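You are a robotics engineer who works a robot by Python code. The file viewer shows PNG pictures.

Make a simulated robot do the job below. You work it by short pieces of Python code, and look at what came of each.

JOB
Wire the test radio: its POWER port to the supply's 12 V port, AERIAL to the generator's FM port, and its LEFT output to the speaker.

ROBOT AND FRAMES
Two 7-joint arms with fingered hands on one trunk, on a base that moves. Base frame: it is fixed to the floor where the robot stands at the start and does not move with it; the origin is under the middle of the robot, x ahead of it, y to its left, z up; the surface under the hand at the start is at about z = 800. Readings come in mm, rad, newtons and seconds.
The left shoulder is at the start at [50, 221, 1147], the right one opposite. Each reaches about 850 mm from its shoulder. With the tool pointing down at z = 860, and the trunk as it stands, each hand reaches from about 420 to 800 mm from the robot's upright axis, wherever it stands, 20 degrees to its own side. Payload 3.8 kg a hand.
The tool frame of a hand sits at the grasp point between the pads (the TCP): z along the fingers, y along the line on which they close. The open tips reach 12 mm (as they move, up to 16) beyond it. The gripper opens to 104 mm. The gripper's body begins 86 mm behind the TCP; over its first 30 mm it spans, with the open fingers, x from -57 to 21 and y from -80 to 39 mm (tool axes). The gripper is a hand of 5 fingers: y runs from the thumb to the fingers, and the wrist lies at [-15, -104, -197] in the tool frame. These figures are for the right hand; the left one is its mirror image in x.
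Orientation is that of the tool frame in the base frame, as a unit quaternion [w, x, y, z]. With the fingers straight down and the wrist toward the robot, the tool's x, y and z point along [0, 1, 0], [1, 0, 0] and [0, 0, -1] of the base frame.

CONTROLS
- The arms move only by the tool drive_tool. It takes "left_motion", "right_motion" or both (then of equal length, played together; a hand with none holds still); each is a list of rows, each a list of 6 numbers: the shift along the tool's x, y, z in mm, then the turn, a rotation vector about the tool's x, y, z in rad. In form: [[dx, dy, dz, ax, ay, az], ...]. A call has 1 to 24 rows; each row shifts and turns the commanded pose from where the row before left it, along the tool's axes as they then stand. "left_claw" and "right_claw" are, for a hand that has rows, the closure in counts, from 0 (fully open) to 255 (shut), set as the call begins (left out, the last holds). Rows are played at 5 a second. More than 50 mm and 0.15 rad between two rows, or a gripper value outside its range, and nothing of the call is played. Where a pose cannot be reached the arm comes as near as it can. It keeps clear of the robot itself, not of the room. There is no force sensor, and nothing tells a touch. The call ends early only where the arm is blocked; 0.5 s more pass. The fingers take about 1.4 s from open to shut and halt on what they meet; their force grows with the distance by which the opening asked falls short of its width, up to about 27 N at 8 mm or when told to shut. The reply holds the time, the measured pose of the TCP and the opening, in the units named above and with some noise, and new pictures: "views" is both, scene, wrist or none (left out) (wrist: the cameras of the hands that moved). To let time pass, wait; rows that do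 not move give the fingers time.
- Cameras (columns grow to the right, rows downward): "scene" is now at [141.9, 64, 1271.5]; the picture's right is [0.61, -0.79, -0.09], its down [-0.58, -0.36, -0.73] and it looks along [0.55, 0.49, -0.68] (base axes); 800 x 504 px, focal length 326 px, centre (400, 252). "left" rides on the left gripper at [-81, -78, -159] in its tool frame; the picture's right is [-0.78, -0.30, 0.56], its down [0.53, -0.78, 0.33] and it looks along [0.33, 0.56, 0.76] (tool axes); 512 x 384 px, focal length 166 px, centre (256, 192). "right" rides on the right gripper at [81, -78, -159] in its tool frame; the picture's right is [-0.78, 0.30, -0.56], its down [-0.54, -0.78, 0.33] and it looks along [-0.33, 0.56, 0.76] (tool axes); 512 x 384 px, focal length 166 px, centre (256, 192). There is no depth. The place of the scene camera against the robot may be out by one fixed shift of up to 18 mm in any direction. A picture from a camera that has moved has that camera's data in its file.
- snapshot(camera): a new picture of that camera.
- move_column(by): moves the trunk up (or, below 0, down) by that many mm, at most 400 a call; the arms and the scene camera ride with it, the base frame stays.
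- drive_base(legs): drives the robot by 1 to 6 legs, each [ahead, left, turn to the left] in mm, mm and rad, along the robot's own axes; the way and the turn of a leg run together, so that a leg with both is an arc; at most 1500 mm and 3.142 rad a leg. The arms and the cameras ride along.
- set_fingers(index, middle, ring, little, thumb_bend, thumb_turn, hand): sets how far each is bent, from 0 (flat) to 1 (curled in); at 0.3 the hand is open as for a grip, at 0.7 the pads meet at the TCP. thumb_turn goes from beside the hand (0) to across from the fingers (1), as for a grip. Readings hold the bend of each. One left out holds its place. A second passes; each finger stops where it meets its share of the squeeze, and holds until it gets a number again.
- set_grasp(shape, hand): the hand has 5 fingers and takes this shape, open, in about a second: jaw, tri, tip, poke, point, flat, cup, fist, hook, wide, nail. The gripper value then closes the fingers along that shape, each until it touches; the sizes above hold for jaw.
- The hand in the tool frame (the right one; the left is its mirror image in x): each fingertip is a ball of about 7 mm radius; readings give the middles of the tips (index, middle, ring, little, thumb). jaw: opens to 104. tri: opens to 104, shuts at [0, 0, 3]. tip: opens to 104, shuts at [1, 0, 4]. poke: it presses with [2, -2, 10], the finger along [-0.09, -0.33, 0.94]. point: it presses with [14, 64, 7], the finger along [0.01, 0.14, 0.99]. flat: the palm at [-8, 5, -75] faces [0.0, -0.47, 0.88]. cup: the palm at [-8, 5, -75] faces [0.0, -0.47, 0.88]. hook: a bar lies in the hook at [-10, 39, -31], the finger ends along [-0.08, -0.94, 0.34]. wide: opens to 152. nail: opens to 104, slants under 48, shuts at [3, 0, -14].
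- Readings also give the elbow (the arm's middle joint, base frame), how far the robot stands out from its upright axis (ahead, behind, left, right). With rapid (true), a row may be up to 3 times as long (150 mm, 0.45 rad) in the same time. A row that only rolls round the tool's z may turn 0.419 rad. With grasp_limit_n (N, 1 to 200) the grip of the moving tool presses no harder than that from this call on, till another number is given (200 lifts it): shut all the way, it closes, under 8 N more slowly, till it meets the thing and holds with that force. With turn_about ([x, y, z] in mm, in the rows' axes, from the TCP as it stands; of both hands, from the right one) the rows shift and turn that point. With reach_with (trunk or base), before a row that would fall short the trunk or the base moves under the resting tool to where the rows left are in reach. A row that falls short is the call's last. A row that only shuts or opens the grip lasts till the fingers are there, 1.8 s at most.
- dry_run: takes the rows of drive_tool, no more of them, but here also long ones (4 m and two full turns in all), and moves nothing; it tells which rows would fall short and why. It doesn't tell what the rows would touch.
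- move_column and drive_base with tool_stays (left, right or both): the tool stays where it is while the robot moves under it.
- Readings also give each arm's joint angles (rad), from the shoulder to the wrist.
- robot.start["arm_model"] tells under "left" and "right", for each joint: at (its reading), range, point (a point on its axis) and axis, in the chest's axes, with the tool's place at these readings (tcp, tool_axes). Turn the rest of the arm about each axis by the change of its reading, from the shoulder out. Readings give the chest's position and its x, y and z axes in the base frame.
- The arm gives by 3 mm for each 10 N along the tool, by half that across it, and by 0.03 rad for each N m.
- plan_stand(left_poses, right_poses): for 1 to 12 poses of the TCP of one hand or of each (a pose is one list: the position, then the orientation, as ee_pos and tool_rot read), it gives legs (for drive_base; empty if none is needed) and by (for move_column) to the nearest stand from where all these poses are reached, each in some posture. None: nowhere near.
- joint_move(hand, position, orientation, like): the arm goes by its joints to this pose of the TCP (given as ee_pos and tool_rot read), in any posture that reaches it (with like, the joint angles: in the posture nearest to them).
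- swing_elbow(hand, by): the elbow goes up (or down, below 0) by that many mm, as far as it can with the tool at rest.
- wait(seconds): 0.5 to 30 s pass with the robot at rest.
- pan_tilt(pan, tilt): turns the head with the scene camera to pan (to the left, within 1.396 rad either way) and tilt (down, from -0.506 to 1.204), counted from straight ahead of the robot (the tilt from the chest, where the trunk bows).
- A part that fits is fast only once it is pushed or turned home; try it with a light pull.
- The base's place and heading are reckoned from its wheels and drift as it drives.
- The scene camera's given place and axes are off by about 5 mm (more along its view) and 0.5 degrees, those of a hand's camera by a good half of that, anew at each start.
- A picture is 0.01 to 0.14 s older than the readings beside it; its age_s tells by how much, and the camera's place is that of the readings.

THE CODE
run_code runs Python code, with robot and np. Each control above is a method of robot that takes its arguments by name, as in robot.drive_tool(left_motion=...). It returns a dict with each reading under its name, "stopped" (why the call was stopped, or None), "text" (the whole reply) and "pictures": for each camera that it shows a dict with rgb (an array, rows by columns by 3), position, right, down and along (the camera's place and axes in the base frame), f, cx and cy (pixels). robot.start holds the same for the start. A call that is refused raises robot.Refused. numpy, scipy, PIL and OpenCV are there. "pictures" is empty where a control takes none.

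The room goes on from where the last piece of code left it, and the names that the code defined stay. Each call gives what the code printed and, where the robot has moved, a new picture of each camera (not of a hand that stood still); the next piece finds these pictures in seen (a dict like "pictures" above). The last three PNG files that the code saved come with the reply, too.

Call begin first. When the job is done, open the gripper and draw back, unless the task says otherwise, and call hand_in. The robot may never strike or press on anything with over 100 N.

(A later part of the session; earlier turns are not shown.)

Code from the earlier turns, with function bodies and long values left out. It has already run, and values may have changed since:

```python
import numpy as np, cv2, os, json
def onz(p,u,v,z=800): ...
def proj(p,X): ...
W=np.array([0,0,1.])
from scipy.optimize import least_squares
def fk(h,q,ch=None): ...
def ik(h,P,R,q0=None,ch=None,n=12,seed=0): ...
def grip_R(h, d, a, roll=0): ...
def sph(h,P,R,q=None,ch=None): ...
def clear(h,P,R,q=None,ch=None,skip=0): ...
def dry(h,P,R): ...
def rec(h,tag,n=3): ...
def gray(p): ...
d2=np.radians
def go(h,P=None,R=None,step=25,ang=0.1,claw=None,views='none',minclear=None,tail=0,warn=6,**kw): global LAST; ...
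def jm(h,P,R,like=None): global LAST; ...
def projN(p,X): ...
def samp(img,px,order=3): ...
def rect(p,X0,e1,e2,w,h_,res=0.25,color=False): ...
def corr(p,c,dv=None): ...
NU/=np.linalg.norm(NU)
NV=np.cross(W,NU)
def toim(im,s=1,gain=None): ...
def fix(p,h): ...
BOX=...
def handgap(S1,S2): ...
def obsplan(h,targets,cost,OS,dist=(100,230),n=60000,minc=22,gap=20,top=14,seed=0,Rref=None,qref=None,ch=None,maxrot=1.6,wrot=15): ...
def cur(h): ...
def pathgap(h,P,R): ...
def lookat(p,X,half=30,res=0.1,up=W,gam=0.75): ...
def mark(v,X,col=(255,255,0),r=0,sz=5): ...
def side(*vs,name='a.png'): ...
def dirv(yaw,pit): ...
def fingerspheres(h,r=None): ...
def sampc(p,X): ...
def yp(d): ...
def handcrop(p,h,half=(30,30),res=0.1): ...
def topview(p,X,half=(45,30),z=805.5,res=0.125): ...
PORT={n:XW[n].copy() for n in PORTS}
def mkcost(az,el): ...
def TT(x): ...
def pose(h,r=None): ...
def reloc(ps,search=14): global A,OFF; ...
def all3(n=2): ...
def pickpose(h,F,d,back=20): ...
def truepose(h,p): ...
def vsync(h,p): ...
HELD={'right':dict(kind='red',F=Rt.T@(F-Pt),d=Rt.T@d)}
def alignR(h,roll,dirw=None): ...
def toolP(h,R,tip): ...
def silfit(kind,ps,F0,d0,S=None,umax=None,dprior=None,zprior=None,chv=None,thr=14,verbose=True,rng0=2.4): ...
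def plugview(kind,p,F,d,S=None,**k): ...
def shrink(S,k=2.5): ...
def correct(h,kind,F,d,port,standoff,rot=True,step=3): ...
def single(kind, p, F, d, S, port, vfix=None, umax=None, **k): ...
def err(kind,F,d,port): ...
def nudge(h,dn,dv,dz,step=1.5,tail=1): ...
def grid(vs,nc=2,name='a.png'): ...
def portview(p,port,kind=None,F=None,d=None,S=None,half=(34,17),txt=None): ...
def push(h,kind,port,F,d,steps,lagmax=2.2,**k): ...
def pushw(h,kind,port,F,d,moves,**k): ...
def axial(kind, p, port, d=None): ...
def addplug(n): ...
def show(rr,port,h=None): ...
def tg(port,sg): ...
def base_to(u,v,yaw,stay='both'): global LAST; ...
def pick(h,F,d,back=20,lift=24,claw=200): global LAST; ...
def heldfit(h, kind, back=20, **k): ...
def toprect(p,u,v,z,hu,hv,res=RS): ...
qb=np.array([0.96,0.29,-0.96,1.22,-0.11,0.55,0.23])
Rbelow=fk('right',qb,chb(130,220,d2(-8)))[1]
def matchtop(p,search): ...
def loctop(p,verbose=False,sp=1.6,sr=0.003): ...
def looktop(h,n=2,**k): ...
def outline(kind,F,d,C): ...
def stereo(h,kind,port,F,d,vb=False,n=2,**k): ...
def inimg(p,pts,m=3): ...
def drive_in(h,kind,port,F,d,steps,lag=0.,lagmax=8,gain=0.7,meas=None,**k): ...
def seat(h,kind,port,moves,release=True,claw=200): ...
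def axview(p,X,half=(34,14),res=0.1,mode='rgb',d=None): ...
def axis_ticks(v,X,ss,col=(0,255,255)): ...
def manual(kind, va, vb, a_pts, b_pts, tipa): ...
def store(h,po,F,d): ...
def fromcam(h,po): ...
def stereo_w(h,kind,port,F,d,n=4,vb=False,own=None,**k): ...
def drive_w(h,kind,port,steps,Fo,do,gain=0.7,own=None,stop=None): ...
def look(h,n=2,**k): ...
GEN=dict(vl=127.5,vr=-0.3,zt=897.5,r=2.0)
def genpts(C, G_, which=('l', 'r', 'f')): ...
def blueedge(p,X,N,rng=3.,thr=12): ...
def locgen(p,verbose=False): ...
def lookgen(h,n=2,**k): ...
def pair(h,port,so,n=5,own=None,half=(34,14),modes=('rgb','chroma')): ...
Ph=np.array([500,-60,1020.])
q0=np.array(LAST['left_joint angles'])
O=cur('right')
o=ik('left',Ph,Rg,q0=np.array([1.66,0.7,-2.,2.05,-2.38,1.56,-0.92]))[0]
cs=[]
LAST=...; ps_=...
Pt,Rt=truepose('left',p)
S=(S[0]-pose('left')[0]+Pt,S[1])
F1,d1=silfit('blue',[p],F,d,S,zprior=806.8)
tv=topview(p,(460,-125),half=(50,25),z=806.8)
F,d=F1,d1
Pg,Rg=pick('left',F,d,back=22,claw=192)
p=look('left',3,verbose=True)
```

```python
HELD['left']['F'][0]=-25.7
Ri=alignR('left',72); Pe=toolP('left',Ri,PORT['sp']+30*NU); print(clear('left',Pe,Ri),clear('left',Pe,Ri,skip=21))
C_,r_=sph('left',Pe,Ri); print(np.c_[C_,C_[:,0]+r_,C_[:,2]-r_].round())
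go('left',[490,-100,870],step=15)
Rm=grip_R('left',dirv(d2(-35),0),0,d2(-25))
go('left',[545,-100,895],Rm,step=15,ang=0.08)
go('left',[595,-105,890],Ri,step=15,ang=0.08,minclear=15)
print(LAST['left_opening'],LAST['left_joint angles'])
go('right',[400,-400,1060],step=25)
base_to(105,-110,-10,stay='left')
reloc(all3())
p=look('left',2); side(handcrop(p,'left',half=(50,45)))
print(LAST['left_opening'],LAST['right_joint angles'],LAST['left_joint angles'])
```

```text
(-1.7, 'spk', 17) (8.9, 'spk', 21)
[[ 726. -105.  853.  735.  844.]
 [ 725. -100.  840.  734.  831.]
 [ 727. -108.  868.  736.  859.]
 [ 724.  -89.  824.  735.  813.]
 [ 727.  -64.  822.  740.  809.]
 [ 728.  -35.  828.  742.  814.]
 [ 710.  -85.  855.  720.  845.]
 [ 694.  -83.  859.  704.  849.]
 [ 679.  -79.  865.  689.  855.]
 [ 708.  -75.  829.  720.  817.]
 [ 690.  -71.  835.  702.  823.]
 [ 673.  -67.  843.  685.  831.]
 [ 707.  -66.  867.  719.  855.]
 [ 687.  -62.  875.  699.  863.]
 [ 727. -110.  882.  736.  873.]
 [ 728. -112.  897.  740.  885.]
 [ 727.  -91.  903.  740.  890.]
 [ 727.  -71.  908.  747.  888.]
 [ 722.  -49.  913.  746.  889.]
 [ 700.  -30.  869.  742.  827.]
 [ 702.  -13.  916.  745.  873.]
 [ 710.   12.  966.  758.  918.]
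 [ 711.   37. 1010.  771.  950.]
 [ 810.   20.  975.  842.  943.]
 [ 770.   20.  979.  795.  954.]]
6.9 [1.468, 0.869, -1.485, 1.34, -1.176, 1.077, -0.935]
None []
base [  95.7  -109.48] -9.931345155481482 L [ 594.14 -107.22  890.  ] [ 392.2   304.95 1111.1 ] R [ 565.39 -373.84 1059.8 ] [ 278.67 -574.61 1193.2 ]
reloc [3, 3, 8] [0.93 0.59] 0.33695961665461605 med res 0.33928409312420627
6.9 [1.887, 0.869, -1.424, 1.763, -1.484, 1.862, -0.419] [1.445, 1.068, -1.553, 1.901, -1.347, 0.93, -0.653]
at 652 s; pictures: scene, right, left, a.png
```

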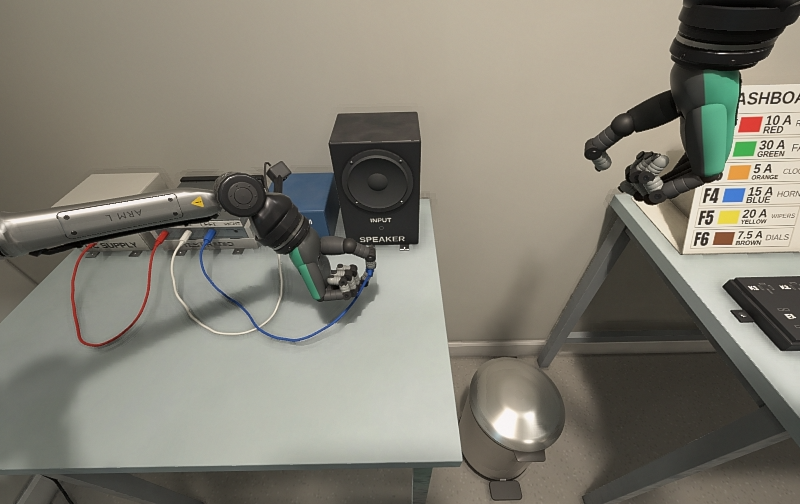

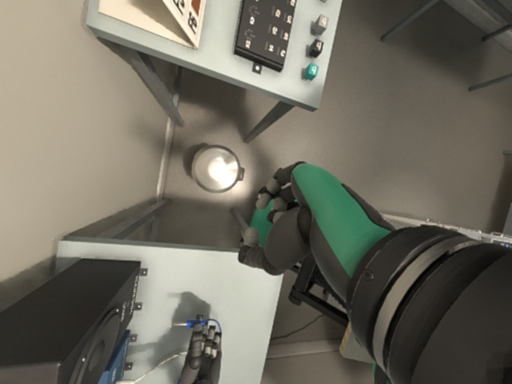

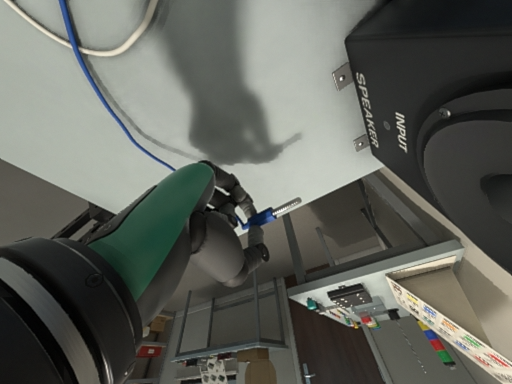

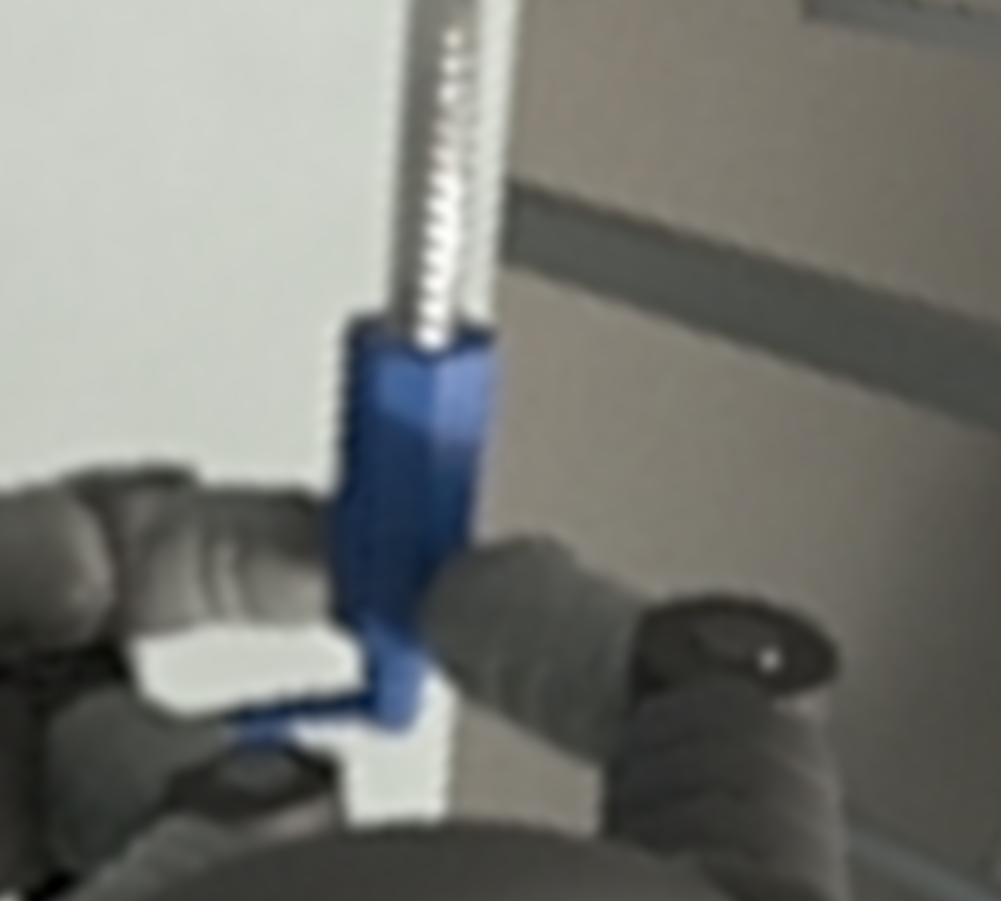

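```python
BOX['table2']=((340,-1500,0),(931,-630,840))
ps_=look('scene',3,verbose=True); pl=look('left',3,verbose=True)
ims=[]
for q in (ps_,pl):
    im,a,b=rect(q,np.array([748.5,-105,915.]),-NV,-W,90,120,0.4,True); im=toim(255*(np.clip(im,0,255)/255)**0.55)
    for zz in range(800,1040,20): j=int((1035-zz)/0.4); cv2.line(im,(0,j),(8,j),(255,255,0),1); cv2.putText(im,str(zz),(10,j+4),0,0.4,(255,255,0),1)
    ims.append(dict(rgb=im))
side(*ims)
Pi=toolP('left',Ri,PORT['sp']-20*NU); ql=np.array(LAST['left_joint angles'])
OS=[sph('left',Pe,Ri,ik('left',Pe,Ri,q0=ql)[0][2]),sph('left',Pi,Ri,ik('left',Pi,Ri,q0=ql)[0][2])]
tgs=[PORT['sp'],PORT['sp']-80*NU,PORT['sp']+[0,30,25],PORT['sp']+[0,-30,-35],PORT['sp']+[-30,0,60]]
rr=obsplan('right',tgs,mkcost(-62,12),OS); show(rr,'sp','right')
rr2=obsplan('right',tgs,mkcost(-62,12),OS,Rref=Rbelow,qref=qb); show(rr2,'sp','right')
```

```text
loc n=8 d [ 1.62  1.61 -1.46] [-0.04 -0.    0.02] res px 0.13
loc n=3 d [-0.24  0.33  1.17] [ 0.01  0.06 -0.05] res px 0.08
cost 91 P [603. -76. 939.] z [0.41 0.85 0.31] cam [ 632. -271.  911.] px [ 95. 128.] rot 1.44 [ 0.92  0.52 -1.09  1.62 -1.06  0.76 -0.7 ]
cost 91 P [597. -94. 943.] z [0.26 0.86 0.44] cam [ 643. -286.  921.] px [137.  89.] rot 1.48 [ 0.83  0.53 -0.99  1.6  -1.01  0.82 -1.09]
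cost 95 P [581. -72. 913.] z [0.28 0.89 0.35] cam [ 624. -266.  908.] px [ 93. 104.] rot 1.38 [ 0.85  0.54 -1.09  1.65 -1.14  0.72 -0.97]
cost 101 P [595. -73. 886.] z [0.51 0.86 0.06] cam [ 605. -270.  902.] px [ 88. 203.] rot 1.23 [ 1.04  0.56 -1.28  1.7  -1.37  0.67 -0.26]
[(array([-55.,  16.]), 210, (np.float64(-18.407249354899495), 60.2)), (array([-60.,  18.]), 220, (np.float64(-14.967477489037464), 55.6)), (array([-52.,  15.]), 210, (np.float64(-12.456367541969868), 30.2)), (array([-49.,  13.]), 223, (np.float64(-16.921397136647755), 23.9))]
cost 87 P [ 632. -100.  942.] z [ 0.4   0.89 -0.22] cam [ 650. -296.  918.] px [105. 266.] rot 1.32 [ 1.33  0.39 -1.35  1.18 -0.66  1.22 -0.01]
cost 88 P [ 687. -133.  971.] z [0.67 0.73 0.11] cam [ 633. -289.  861.] px [118. 217.] rot 0.79 [ 1.06  0.39 -1.09  1.12 -0.35  1.07 -0.14]
cost 90 P [668. -95. 975.] z [ 0.51  0.82 -0.25] cam [ 622. -280.  922.] px [109. 279.] rot 0.85 [ 1.28  0.35 -1.26  1.11 -0.48  1.1   0.31]
cost 93 P [682. -84. 964.] z [ 0.31  0.84 -0.45] cam [ 638. -276.  938.] px [146. 314.] rot 0.86 [ 1.4   0.09 -1.34  0.63 -0.39  1.4   0.58]
[(array([-63.,  17.]), 224, (np.float64(-15.71878143892852), 69.0)), (array([-58.,   2.]), 217, (np.float64(25.482174357567388), 26.8)), (array([-54.,  18.]), 226, (np.float64(24.40533531951938), 40.6)), (array([-57.,  23.]), 220, (np.float64(35.355788933335035), 25.0))]
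at 652 s; pictures: a.png
```

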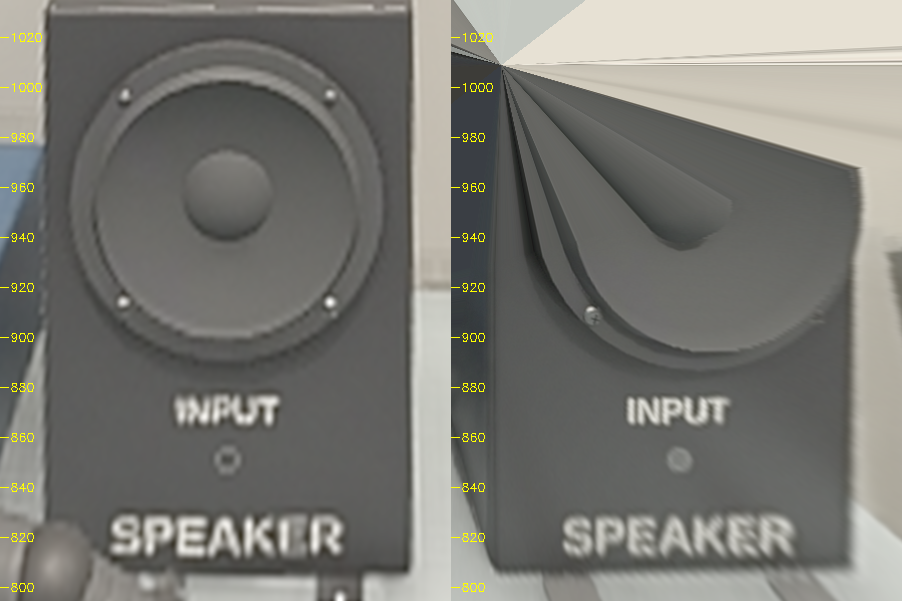

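```python
BOX['cone']=((740,-150,905),(750,-60,1010))
tgs=[PORT['sp'],PORT['sp']-75*NU,PORT['sp']+[0,20,25],PORT['sp']+[0,-20,-35],PORT['sp']+[-10,30,60]]
ra=obsplan('right',tgs,mkcost(-66,8),OS,Rref=Rbelow,qref=qb,dist=(120,190),n=200000,seed=3,top=25); show(ra,'sp','right')
rb_=obsplan('right',tgs,mkcost(-66,8),OS,dist=(120,190),n=200000,seed=4,maxrot=2.0,wrot=5,top=25); show(rb_,'sp','right')
```

```text
cost 78 P [671. -93. 955.] z [0.47 0.87 0.16] cam [ 689. -278.  885.] px [123. 185.] rot 1.36 [ 1.21  0.32 -1.23  1.04 -0.56  1.16 -0.47]
cost 81 P [ 668. -104.  974.] z [0.43 0.78 0.46] cam [ 701. -267.  867.] px [117. 133.] rot 1.45 [ 1.1   0.29 -1.13  1.   -0.43  1.22 -0.83]
cost 81 P [ 675. -105.  977.] z [0.48 0.7  0.52] cam [ 694. -255.  848.] px [110. 141.] rot 1.33 [ 1.05  0.25 -1.09  0.94 -0.34  1.24 -0.85]
cost 82 P [ 671. -111.  978.] z [0.43 0.78 0.46] cam [ 702. -268.  860.] px [105. 143.] rot 1.35 [ 1.12  0.26 -1.14  0.9  -0.36  1.32 -0.77]
[(array([-71.,  10.]), 185, (np.float64(0.6488172086926802), 30.9)), (array([-74.,   5.]), 169, (np.float64(2.8846372154169053), 37.1)), (array([-70.,  -2.]), 159, (np.float64(4.7620331875496404), 31.3)), (array([-74.,   3.]), 169, (np.float64(4.58838466327008), 31.9))]
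cost 56 P [589. -92. 911.] z [0.09 0.91 0.41] cam [ 677. -268.  883.] px [ 75. 116.] rot 1.49 [ 0.96  0.42 -1.1   1.3  -0.83  1.13 -1.22]
cost 65 P [609. -75. 926.] z [0.31 0.85 0.42] cam [ 663. -256.  865.] px [ 69. 154.] rot 1.58 [ 0.91  0.39 -1.06  1.33 -0.8   1.02 -0.96]
cost 67 P [620. -74. 921.] z [0.12 0.98 0.18] cam [ 714. -245.  885.] px [ 69. 184.] rot 1.40 [ 1.24  0.23 -1.29  0.93 -0.71  1.39 -0.82]
cost 68 P [615. -99. 945.] z [0.24 0.72 0.65] cam [ 679. -263.  853.] px [103. 104.] rot 1.81 [ 0.85  0.33 -0.96  1.18 -0.61  1.16 -1.3 ]
[(array([-66.,  10.]), 180, (np.float64(-6.4573894007563215), 25.3)), (array([-60.,   4.]), 173, (np.float64(-12.134147681339213), 43.3)), (array([-76.,  13.]), 147, (np.float64(-11.790126175133727), 43.3)), (array([-66.,   0.]), 171, (np.float64(-14.061843843165425), 42.6))]
at 652 s; pictures: none, as the robot has not moved
```

```python
vsync('left',pl)
go('left',toolP('left',Ri,PORT['sp']-55*NU),Ri,step=10,minclear=6)
pl=look('left',3,verbose=True); vsync('left',pl)
go('left',toolP('left',Ri,PORT['sp']-25*NU),Ri,step=8,minclear=6)
r0=ra[0]; OA=(r0[1]+[-5,-15,8],r0[2]); Pm=OA[0]+[-60,-150,60]
print([round(handgap(sph('right',*OA),O)) for O in OS+[cur('left')]],clear('right',*OA))
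print(pathgap('right',Pm,OA[1]))
print(dry('right',Pm,OA[1]))
```

```text
vsync left [-1.43 -0.78  1.03] [-0.02  0.21 -0.25] read-true [ 1.43  0.78 -1.03]
loc n=3 d [-0.48 -0.15  1.04] [-0.03  0.04  0.01] res px 0.12
vsync left [ 0.44 -0.8   0.39] [-0.01  0.17  0.12] read-true [ 1.05  1.03 -0.65]
[66, 37, 34] (35.9, 'cone', 15)
(np.float64(184.55152624230055), 150.6)
every row is in reach
right fingertips at the last pose, as now bent (base frame): [[642.0, 26.0, 1011.0], [657.0, -10.0, 1025.0], [654.0, -20.0, 1039.0], [650.0, -29.0, 1049.0], [678.0, 22.0, 1026.0]]
at 655 s; pictures: scene, left
```

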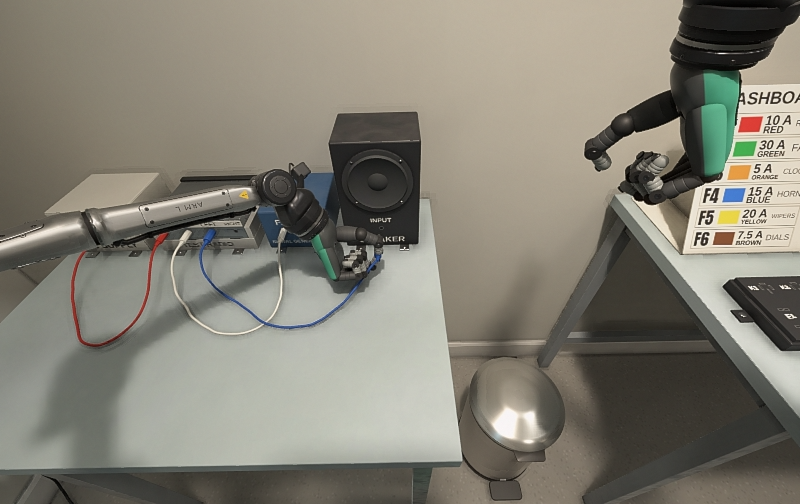

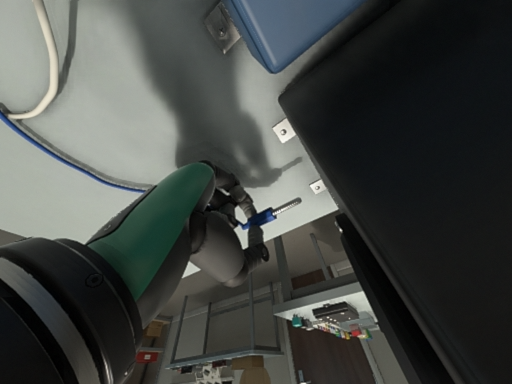

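```python
go('right',Pm,OA[1],step=20,ang=0.1,minclear=30)
print(LAST['right_joint angles'],TT(LAST['right_elbow']),pathgap('right',*OA))
go('right',*OA,step=15,minclear=20)
print(LAST['right_joint angles'],TT(LAST['right_elbow']))
pA=look('right',4,near=PORT['sp'],verbose=True); po=fix(rec('left','t',4),'left')
vs=[axview(p,PORT['sp']-40*NU,half=(48,16),res=0.12) for p in (pA,po)]
for v in vs: axis_ticks(v,PORT['sp'],range(-100,1,10))
grid(vs,nc=1)
print(GEN)
```

```text
[1.211, 0.848, -1.166, 1.449, -0.422, 1.292, -0.394] [ 267.81 -571.58 1062.8 ] (np.float64(33.740903531603365), 35.9)
[1.213, 0.374, -1.237, 1.101, -0.541, 1.157, -0.457] [ 352.83 -462.17 1026.9 ]
loc n=4 d [2.28 0.31 2.79] [ 0.07 -0.08 -0.13] res px 0.05
{'vl': np.float64(127.79944325223234), 'vr': np.float64(-0.4794432522323379), 'zt': np.float64(896.5516922311349), 'r': 2.0}
at 661 s; pictures: scene, right, a.png
```

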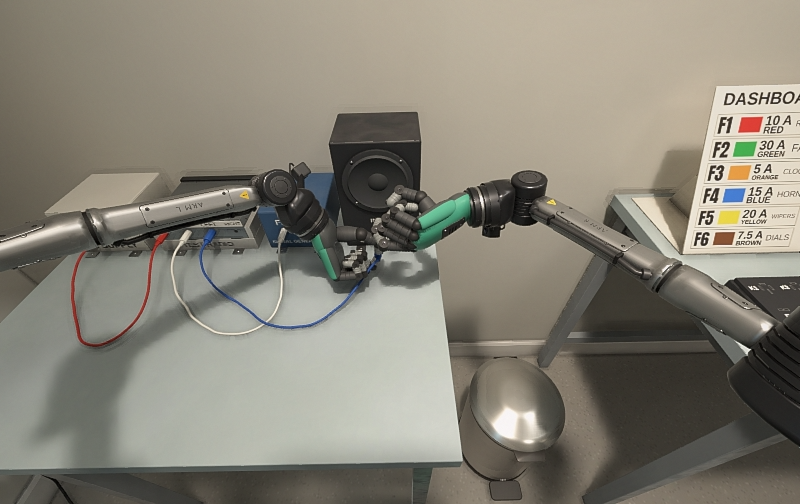

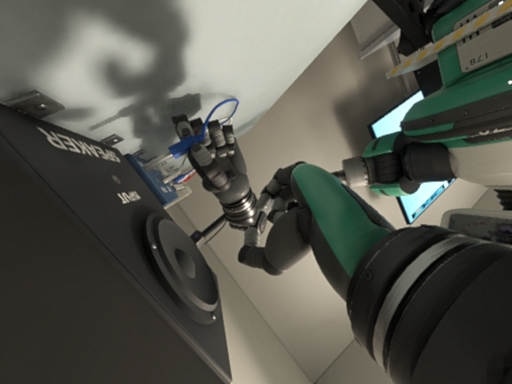

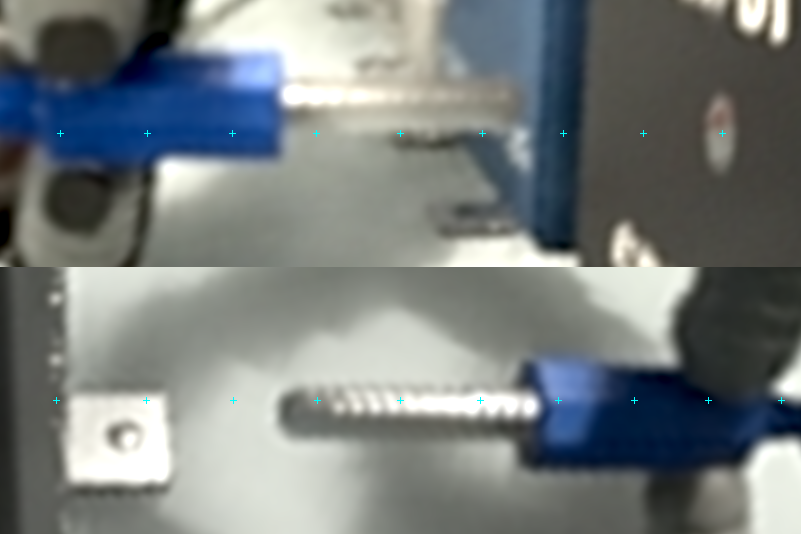

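```python
ZS=802.5
scr=[onz(po,284,131,ZS),onz(po,317,187,ZS),onz(po,221,33,ZS)]; print(scr)
def patch(p,X,h=9,res=0.25):
    a=np.arange(-h,h+1e-6,res); return samp(gray(p),projN(p,X-a[None,:,None]*NV-a[:,None,None]*NU),order=3).astype(np.float32)
ims=[]
for q in (pl,po):
    for X in scr: ims.append(dict(rgb=np.repeat(cv2.resize(np.clip(patch(q,X,14),0,255),None,fx=3,fy=3)[...,None],3,2).astype(np.uint8)))
v=axview(pl,PORT['sp']-45*NU,half=(55,14),res=0.12); axis_ticks(v,PORT['sp'],range(-120,1,10))
grid(ims,nc=3,name='b.png'); side(v); print([m[3] for m in pl['ms']],pl['position'],po['position'])
```

```text
[array([740.81, -59.73, 802.5 ]), array([ 739.01, -149.67,  802.5 ]), array([739.6 ,  25.88, 802.5 ])]
[None, None, 'sp'] [717.38  11.09 961.24] [746.13  13.76 960.07]
at 661 s; pictures: b.png, a.png
```

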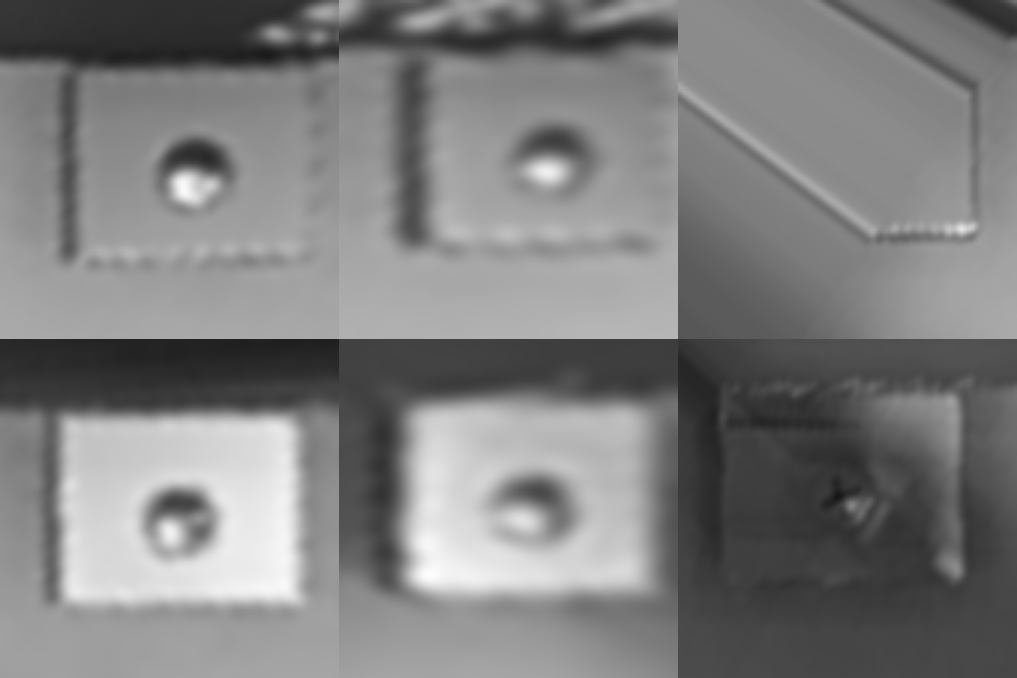

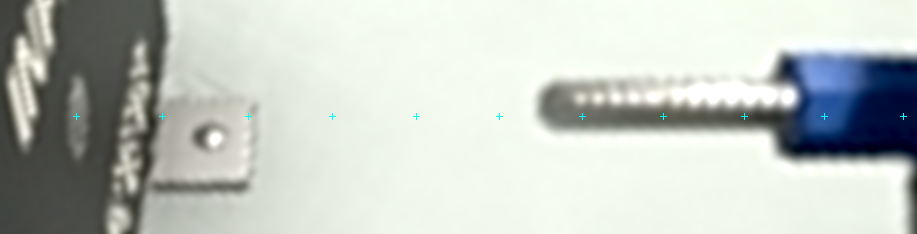

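```python
STRUE=[np.array([740.35,-61.85,ZS]),np.array([739.9,-153.4,ZS])]
STPL=[patch(po,np.array([739.6,-60.6,ZS]),4.5),patch(po,np.array([738.8,-151.7,ZS]),4.5)]
def locscr(p,verbose=False):
    ms=[]
    for X,T_ in zip(STRUE,STPL):
        Sx=cv2.matchTemplate(patch(p,X,9),T_,cv2.TM_CCOEFF_NORMED); i,j=np.unravel_index(Sx.argmax(),Sx.shape); k=(Sx.shape[0]-1)/2
        if Sx[i,j]>0.7: ms.append((X,proj(p,X-NV*(j-k)*.25-NU*(i-k)*.25),float(Sx[i,j])))
    f=lambda x: np.r_[np.concatenate([(proj(corr(p,np.zeros(6),x),X)-px)/0.25 for X,px,s in ms]),x[:3]/1.6,x[3:]/0.0025]
    o=least_squares(f,np.zeros(6),x_scale=[1,1,1,.003,.003,.003]); q=corr(p,np.zeros(6),o.x); q['ms']=ms
    if verbose: print('scr',[round(m[2],2) for m in ms],o.x[:3],np.degrees(o.x[3:]),o.fun[:-6]*.25)
    return q
pos=locscr(po,True); pog=locgen(po,True)
F,d=manual('blue',vs[0],vs[1],[(150,105),(490,106)],[(300,413-267),(640,416-267)],(522,106))
# carry the own-camera plane over to the screw-fixed pose
def reframe(v,p0,p1):
    M0=np.stack([p0[k] for k in ('right','down','along')],1); M1=np.stack([p1[k] for k in ('right','down','along')],1); Q=M1@M0.T
    w=dict(v); w['position']=p1['position']
    for k in ('right','down','along'): w[k]=Q@v[k]
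    return w
for nm,q in (('raw',po),('gen',pog),('scr',pos)):
    F,d=manual('blue',vs[0],reframe(vs[1],po,q),[(150,105),(490,106)],[(300,413-267),(640,416-267)],(522,106)); print(nm,err('blue',F,d,'sp'),yp(d))
store('left',pos,F,d)
for nm,q in (('raw',po),('gen',pog),('scr',pos)):
    Fo,do=fromcam('left',q); print(nm,err('blue',Fo,do,'sp'))
Pt,Rt=truepose('left',pos); print(Rt.T@(F-Pt),Rt.T@d)
v=lookat(pA,PORT['sp']+[-50,20,45],half=(80,85),res=0.2,gam=0.6); side(v)
```

```text
scr [1.0, 0.99] [ 0.71 -0.82  0.69] [-0.03 -0.02  0.05] [-0.04  0.04  0.09 -0.03]
gen n=5 [-0.05 -1.47  0.19] [-0.01 -0.   -0.02] res px 0.18
raw [-24.34   4.73   2.45] [-1.47  0.12]
gen [-24.63   3.34   2.74] [-1.49  0.12]
scr [-24.62   3.37   2.74] [-1.45  0.11]
raw [-25.47   4.25   1.99]
gen [-25.53   2.77   2.2 ]
scr [-24.62   3.37   2.74]
[-25.19  -3.41 -14.57] [-1.   -0.08  0.05]
at 661 s; pictures: a.png
```

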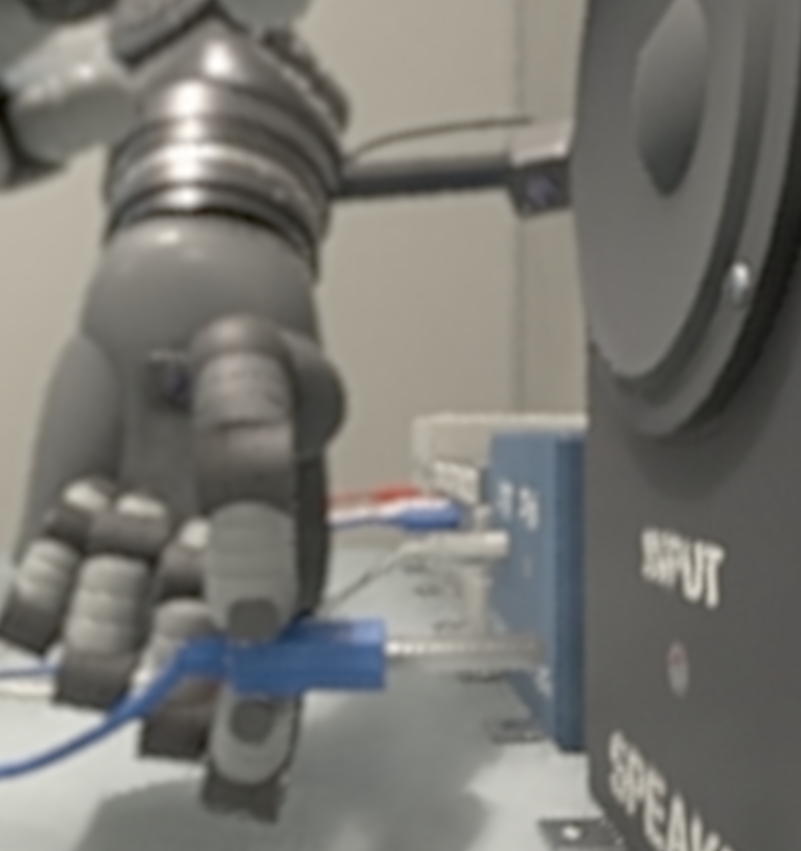

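```python
go('left',claw=255,grasp_limit_n=27,tail=3); print(LAST['left_opening'])
F,d=correct('left','blue',F,d,'sp',22)
lookscr=lambda h,n=2,**k: locscr(fix(rec(h,'t',n),h),**k)
pA,po,vs=pair('left','sp',22,n=4,own=lookscr,half=(40,12),modes=('rgb',))
grid(vs,nc=1)
for nm,q in (('scr',po),('gen',locgen(fix(rec('left','t',3),'left'),True))):
    Fo,do=fromcam('left',q); print(nm,err('blue',Fo,do,'sp'),yp(do))
```

```text
6.6
loc n=4 d [0.71 0.9  2.25] [ 0.03 -0.06 -0.06] res px 0.07
scr [0.95, 0.98] [-0.36  0.24  1.49] [-0.04  0.01  0.04] [-0.11 -0.02  0.14  0.05]
gen n=4 [-0.05 -0.43  0.03] [-0.   -0.   -0.02] res px 0.25
scr [-21.37  -1.35   0.39] [-1.01  0.06]
gen [-21.15  -1.92  -1.15] [-1.08  0.07]
at 663 s; pictures: scene, left, a.png
```

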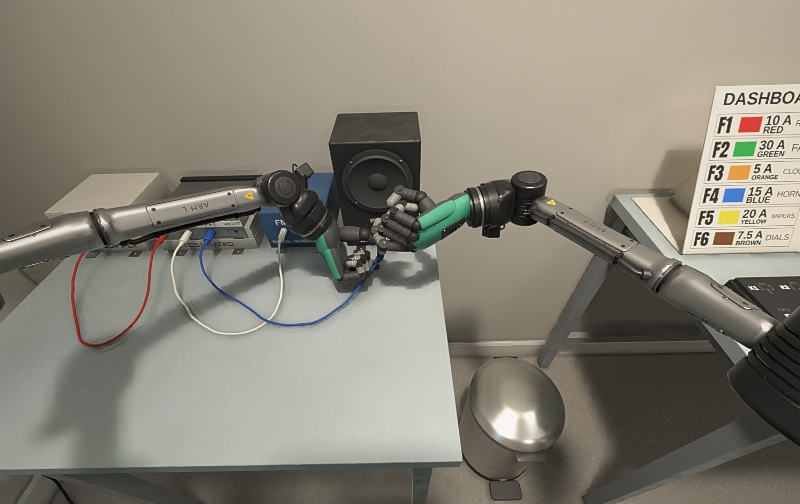

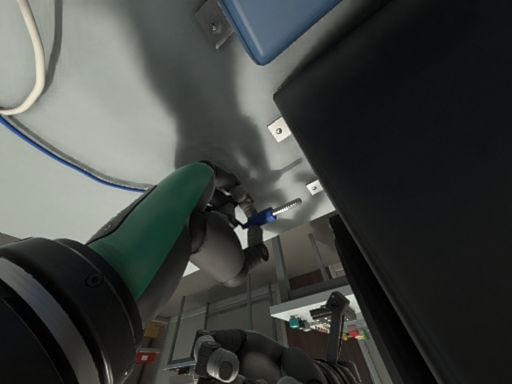

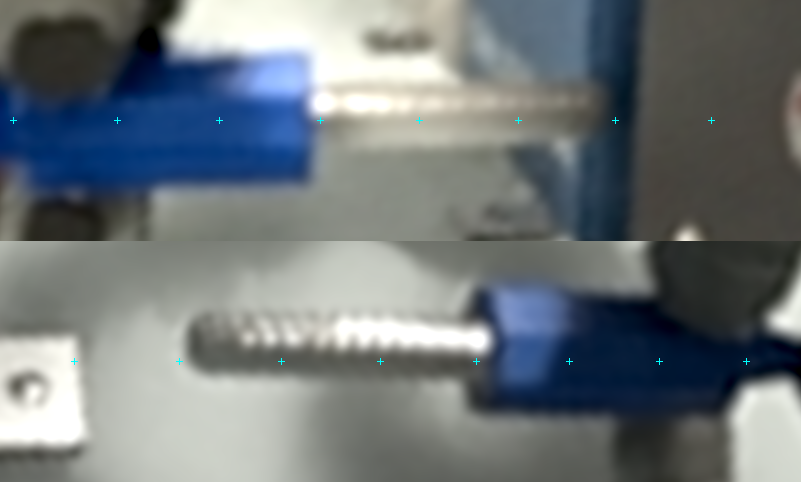

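```python
F,d=manual('blue',vs[0],vs[1],[(280,118.5),(580,113)],[(220,103),(520,108)],(606,113)); print(err('blue',F,d,'sp'),yp(d))
store('left',po,F,d)
F,d=correct('left','blue',F,d,'sp',21)
po=lookscr('left',4,verbose=True); pg=locgen(fix(rec('left','t',3),'left'),True)
Fo,do=fromcam('left',po); Fg,dg=fromcam('left',pg); print('scr',err('blue',Fo,do,'sp'),yp(do),'gen',err('blue',Fg,dg,'sp'))
GB=Fo-Fg
F,d=correct('left','blue',Fo,do,'sp',5,rot=False,step=4)
pA=look('right',4,near=PORT['sp'],verbose=True); pg=locgen(fix(rec('left','t',4),'left'),True); Fg,dg=fromcam('left',pg); print('gen',err('blue',Fg,dg,'sp'),yp(dg),'bias',GB)
vs=[axview(p,PORT['sp']-25*NU,half=(40,14)) for p in (pA,pg)]
for v in vs: axis_ticks(v,PORT['sp'],range(-100,1,10))
grid(vs,nc=1)
```

```text
[-21.41  -1.38   1.09] [-0.69  1.08]
scr [0.96, 0.99] [ 0.09 -0.23  0.95] [-0.03 -0.    0.08] [-0.14  0.05  0.19 -0.04]
gen n=5 [-0.06 -0.97  0.12] [-0.01 -0.   -0.02] res px 0.10
scr [-21.03   1.21   0.28] [-0.54 -0.03] gen [-21.37   0.55  -0.59]
loc n=4 d [0.71 0.88 2.25] [ 0.03 -0.07 -0.05] res px 0.05
gen n=11 [-2.57 -0.22  0.27] [ 0.   -0.   -0.07] res px 0.20
gen [-6.95 -0.52 -0.76] [-0.74  0.03] bias [0.35 0.6  0.87]
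at 665 s; pictures: scene, left, a.png
```

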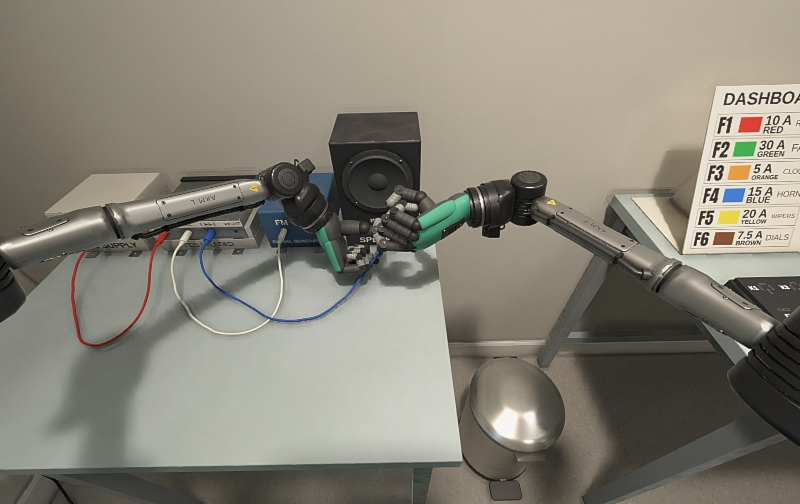

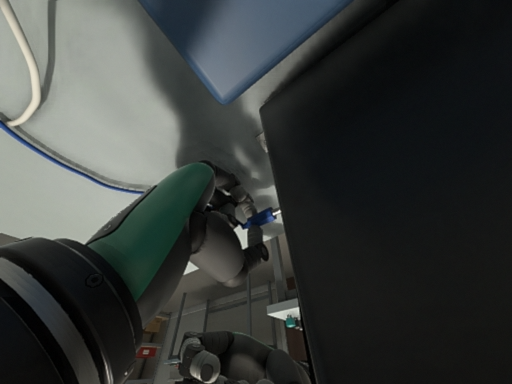

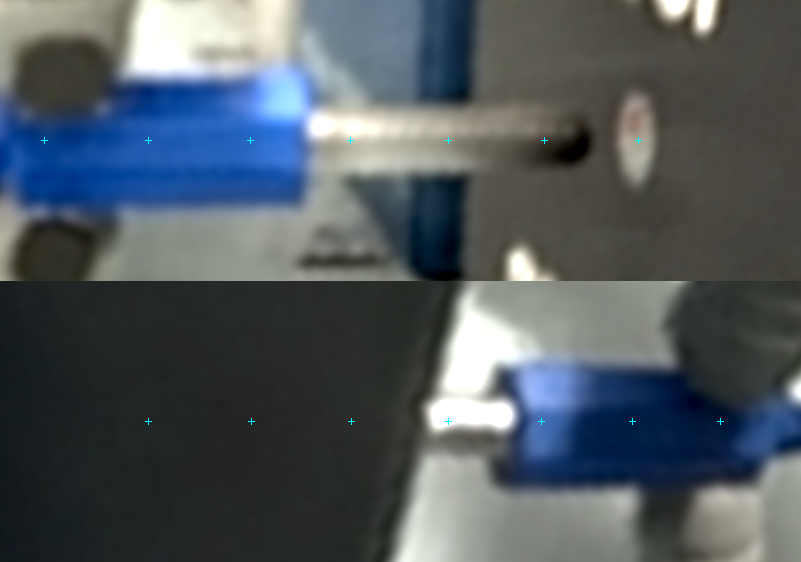

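```python
def frontz(pA,s0):
    # the blue body's lower edge and front edge in the side view
    ss=np.arange(s0-8,s0+6,0.1); X=PORT['sp']+ss[:,None]*NU
    up=np.cross(NU,PORT['sp']-pA['position']); up/=np.linalg.norm(up); up*=np.sign(up[2])
    b=np.mean([sampc(pA,X-up*k)@np.array([-1,0,1.]) for k in (3.5,4,4.5,5)],axis=0); g=b[:-14]-b[14:]; s=ss[7:-7][g.argmax()]
    ts=np.arange(-10,10,0.1); c=np.mean([sampc(pA,PORT['sp']+(s-k)*NU+ts[:,None]*up)@np.array([-1,0,1.]) for k in (3,4,5,6,7)],axis=0); g=c[14:]-c[:-14]
    return s,(ts[7:-7][g.argmax()]+ts[7:-7][g.argmin()])/2
s_now,z_now=frontz(pA,-35); print(s_now,z_now)
def drive_sp(steps,lagmax=4,gv=0.6):
    global s_now,z_now,v_now
    vs=[]; lag=0
    for dn in steps:
        cv_,cz=np.clip(-gv*v_now,-.7,.7),np.clip(-0.6*z_now,-.7,.7)
        D,ee=nudge('left',dn,cv_,cz,step=2.5,tail=2)
        pA=look('right',2,near=PORT['sp']); pg=locgen(fix(rec('left','t',2),'left')); Fg,dg=fromcam('left',pg)
        s,z_now=frontz(pA,s_now+dn*0.7); lag+=dn-(s-s_now); s_now=s; v_now=(Fg-20*dg-PORT['sp'])@NV+0.6
        print('step %.1f corr %.1f %.1f front %.1f z %.1f v %.1f lag %.1f'%(dn,cv_,cz,s,z_now,v_now,lag),err('blue',Fg,dg,'sp'),ee,LAST['left_opening'])
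        v=axview(pA,PORT['sp']-20*NU); axis_ticks(v,PORT['sp'],range(-60,1,10)); mark(v,PORT['sp']+s*NU+z_now*W,(255,0,0)); vs.append(v)
        if lag>lagmax or s>0.8: break
    grid(vs[-8:])
v_now=0.1
drive_sp([2,2,2,2,2,3])
```

```text
-34.49999999999988 0.049999999999964295
step 2.0 corr -0.1 -0.0 front -32.6 z -0.1 v -0.0 lag 0.1 [-5.03 -0.62 -1.34] [ 1.07  1.92 -2.49] 6.6
step 2.0 corr 0.0 0.1 front -30.8 z -0.2 v -0.1 lag 0.3 [-3.53 -0.71 -1.76] [ 1.58  1.56 -0.85] 6.6
step 2.0 corr 0.0 0.1 front -28.6 z 0.4 v -0.3 lag 0.1 [-1.37 -0.91 -0.55] [ 0.92  1.1  -1.44] 6.6
step 2.0 corr 0.2 -0.3 front -26.5 z 0.5 v 0.4 lag -0.0 [ 0.6  -0.37  0.37] [ 1.29  1.21 -2.07] 6.6
step 2.0 corr -0.2 -0.3 front -24.0 z 0.1 v -0.1 lag -0.5 [ 2.42 -0.8  -1.6 ] [ 1.48  0.7  -1.77] 6.6
step 3.0 corr 0.1 -0.1 front -20.4 z -0.7 v 0.3 lag -1.1 [ 5.94 -0.54 -1.58] [ 1.84  1.35 -1.58] 6.6
at 670 s; pictures: scene, left, a.png
```

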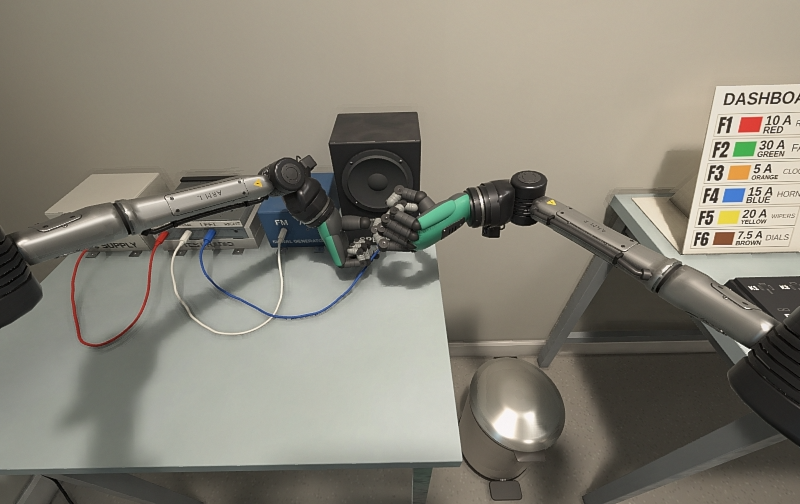

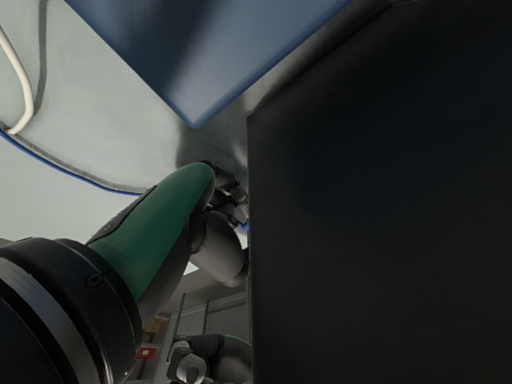

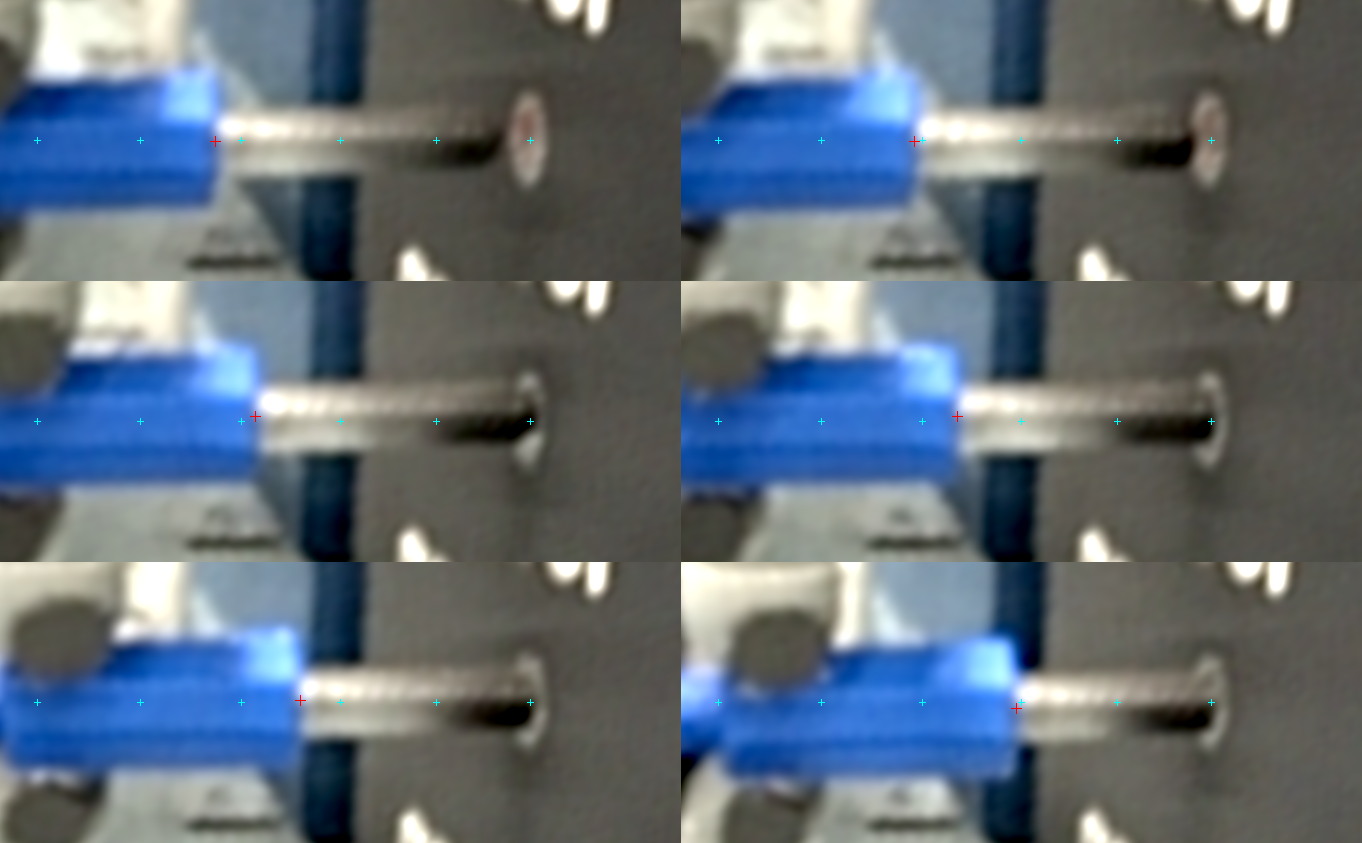

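```python
drive_sp([4,4,3,3,2,2],lagmax=5)
pA=look('right',3,near=PORT['sp']); v=lookat(pA,PORT['sp']+[-25,20,45],half=(70,85),res=0.2,gam=0.6); side(v,name='b.png')
```

```text
step 4.0 corr -0.2 0.4 front -17.9 z -0.3 v -1.1 lag 1.5 [ 8.09 -1.84 -0.96] [ 0.7   0.37 -0.97] 6.6
step 4.0 corr 0.6 0.2 front -14.2 z -0.2 v 0.4 lag 1.8 [12.22 -0.3  -1.04] [ 1.08  0.27 -2.25] 6.6
step 3.0 corr -0.3 0.1 front -11.1 z 0.2 v -0.1 lag 1.7 [14.67 -0.84 -1.26] [-0.8   0.13 -1.07] 6.6
step 3.0 corr 0.1 -0.1 front -10.1 z 0.0 v -0.4 lag 3.7 [16.19 -1.15 -0.86] [-0.9   0.52 -0.65] 6.6
step 2.0 corr 0.3 -0.0 front -9.6 z -0.1 v -0.3 lag 5.2 [17.57 -0.99 -0.47] [-1.87  0.32 -0.72] 6.6
at 674 s; pictures: scene, left, a.png, b.png
```

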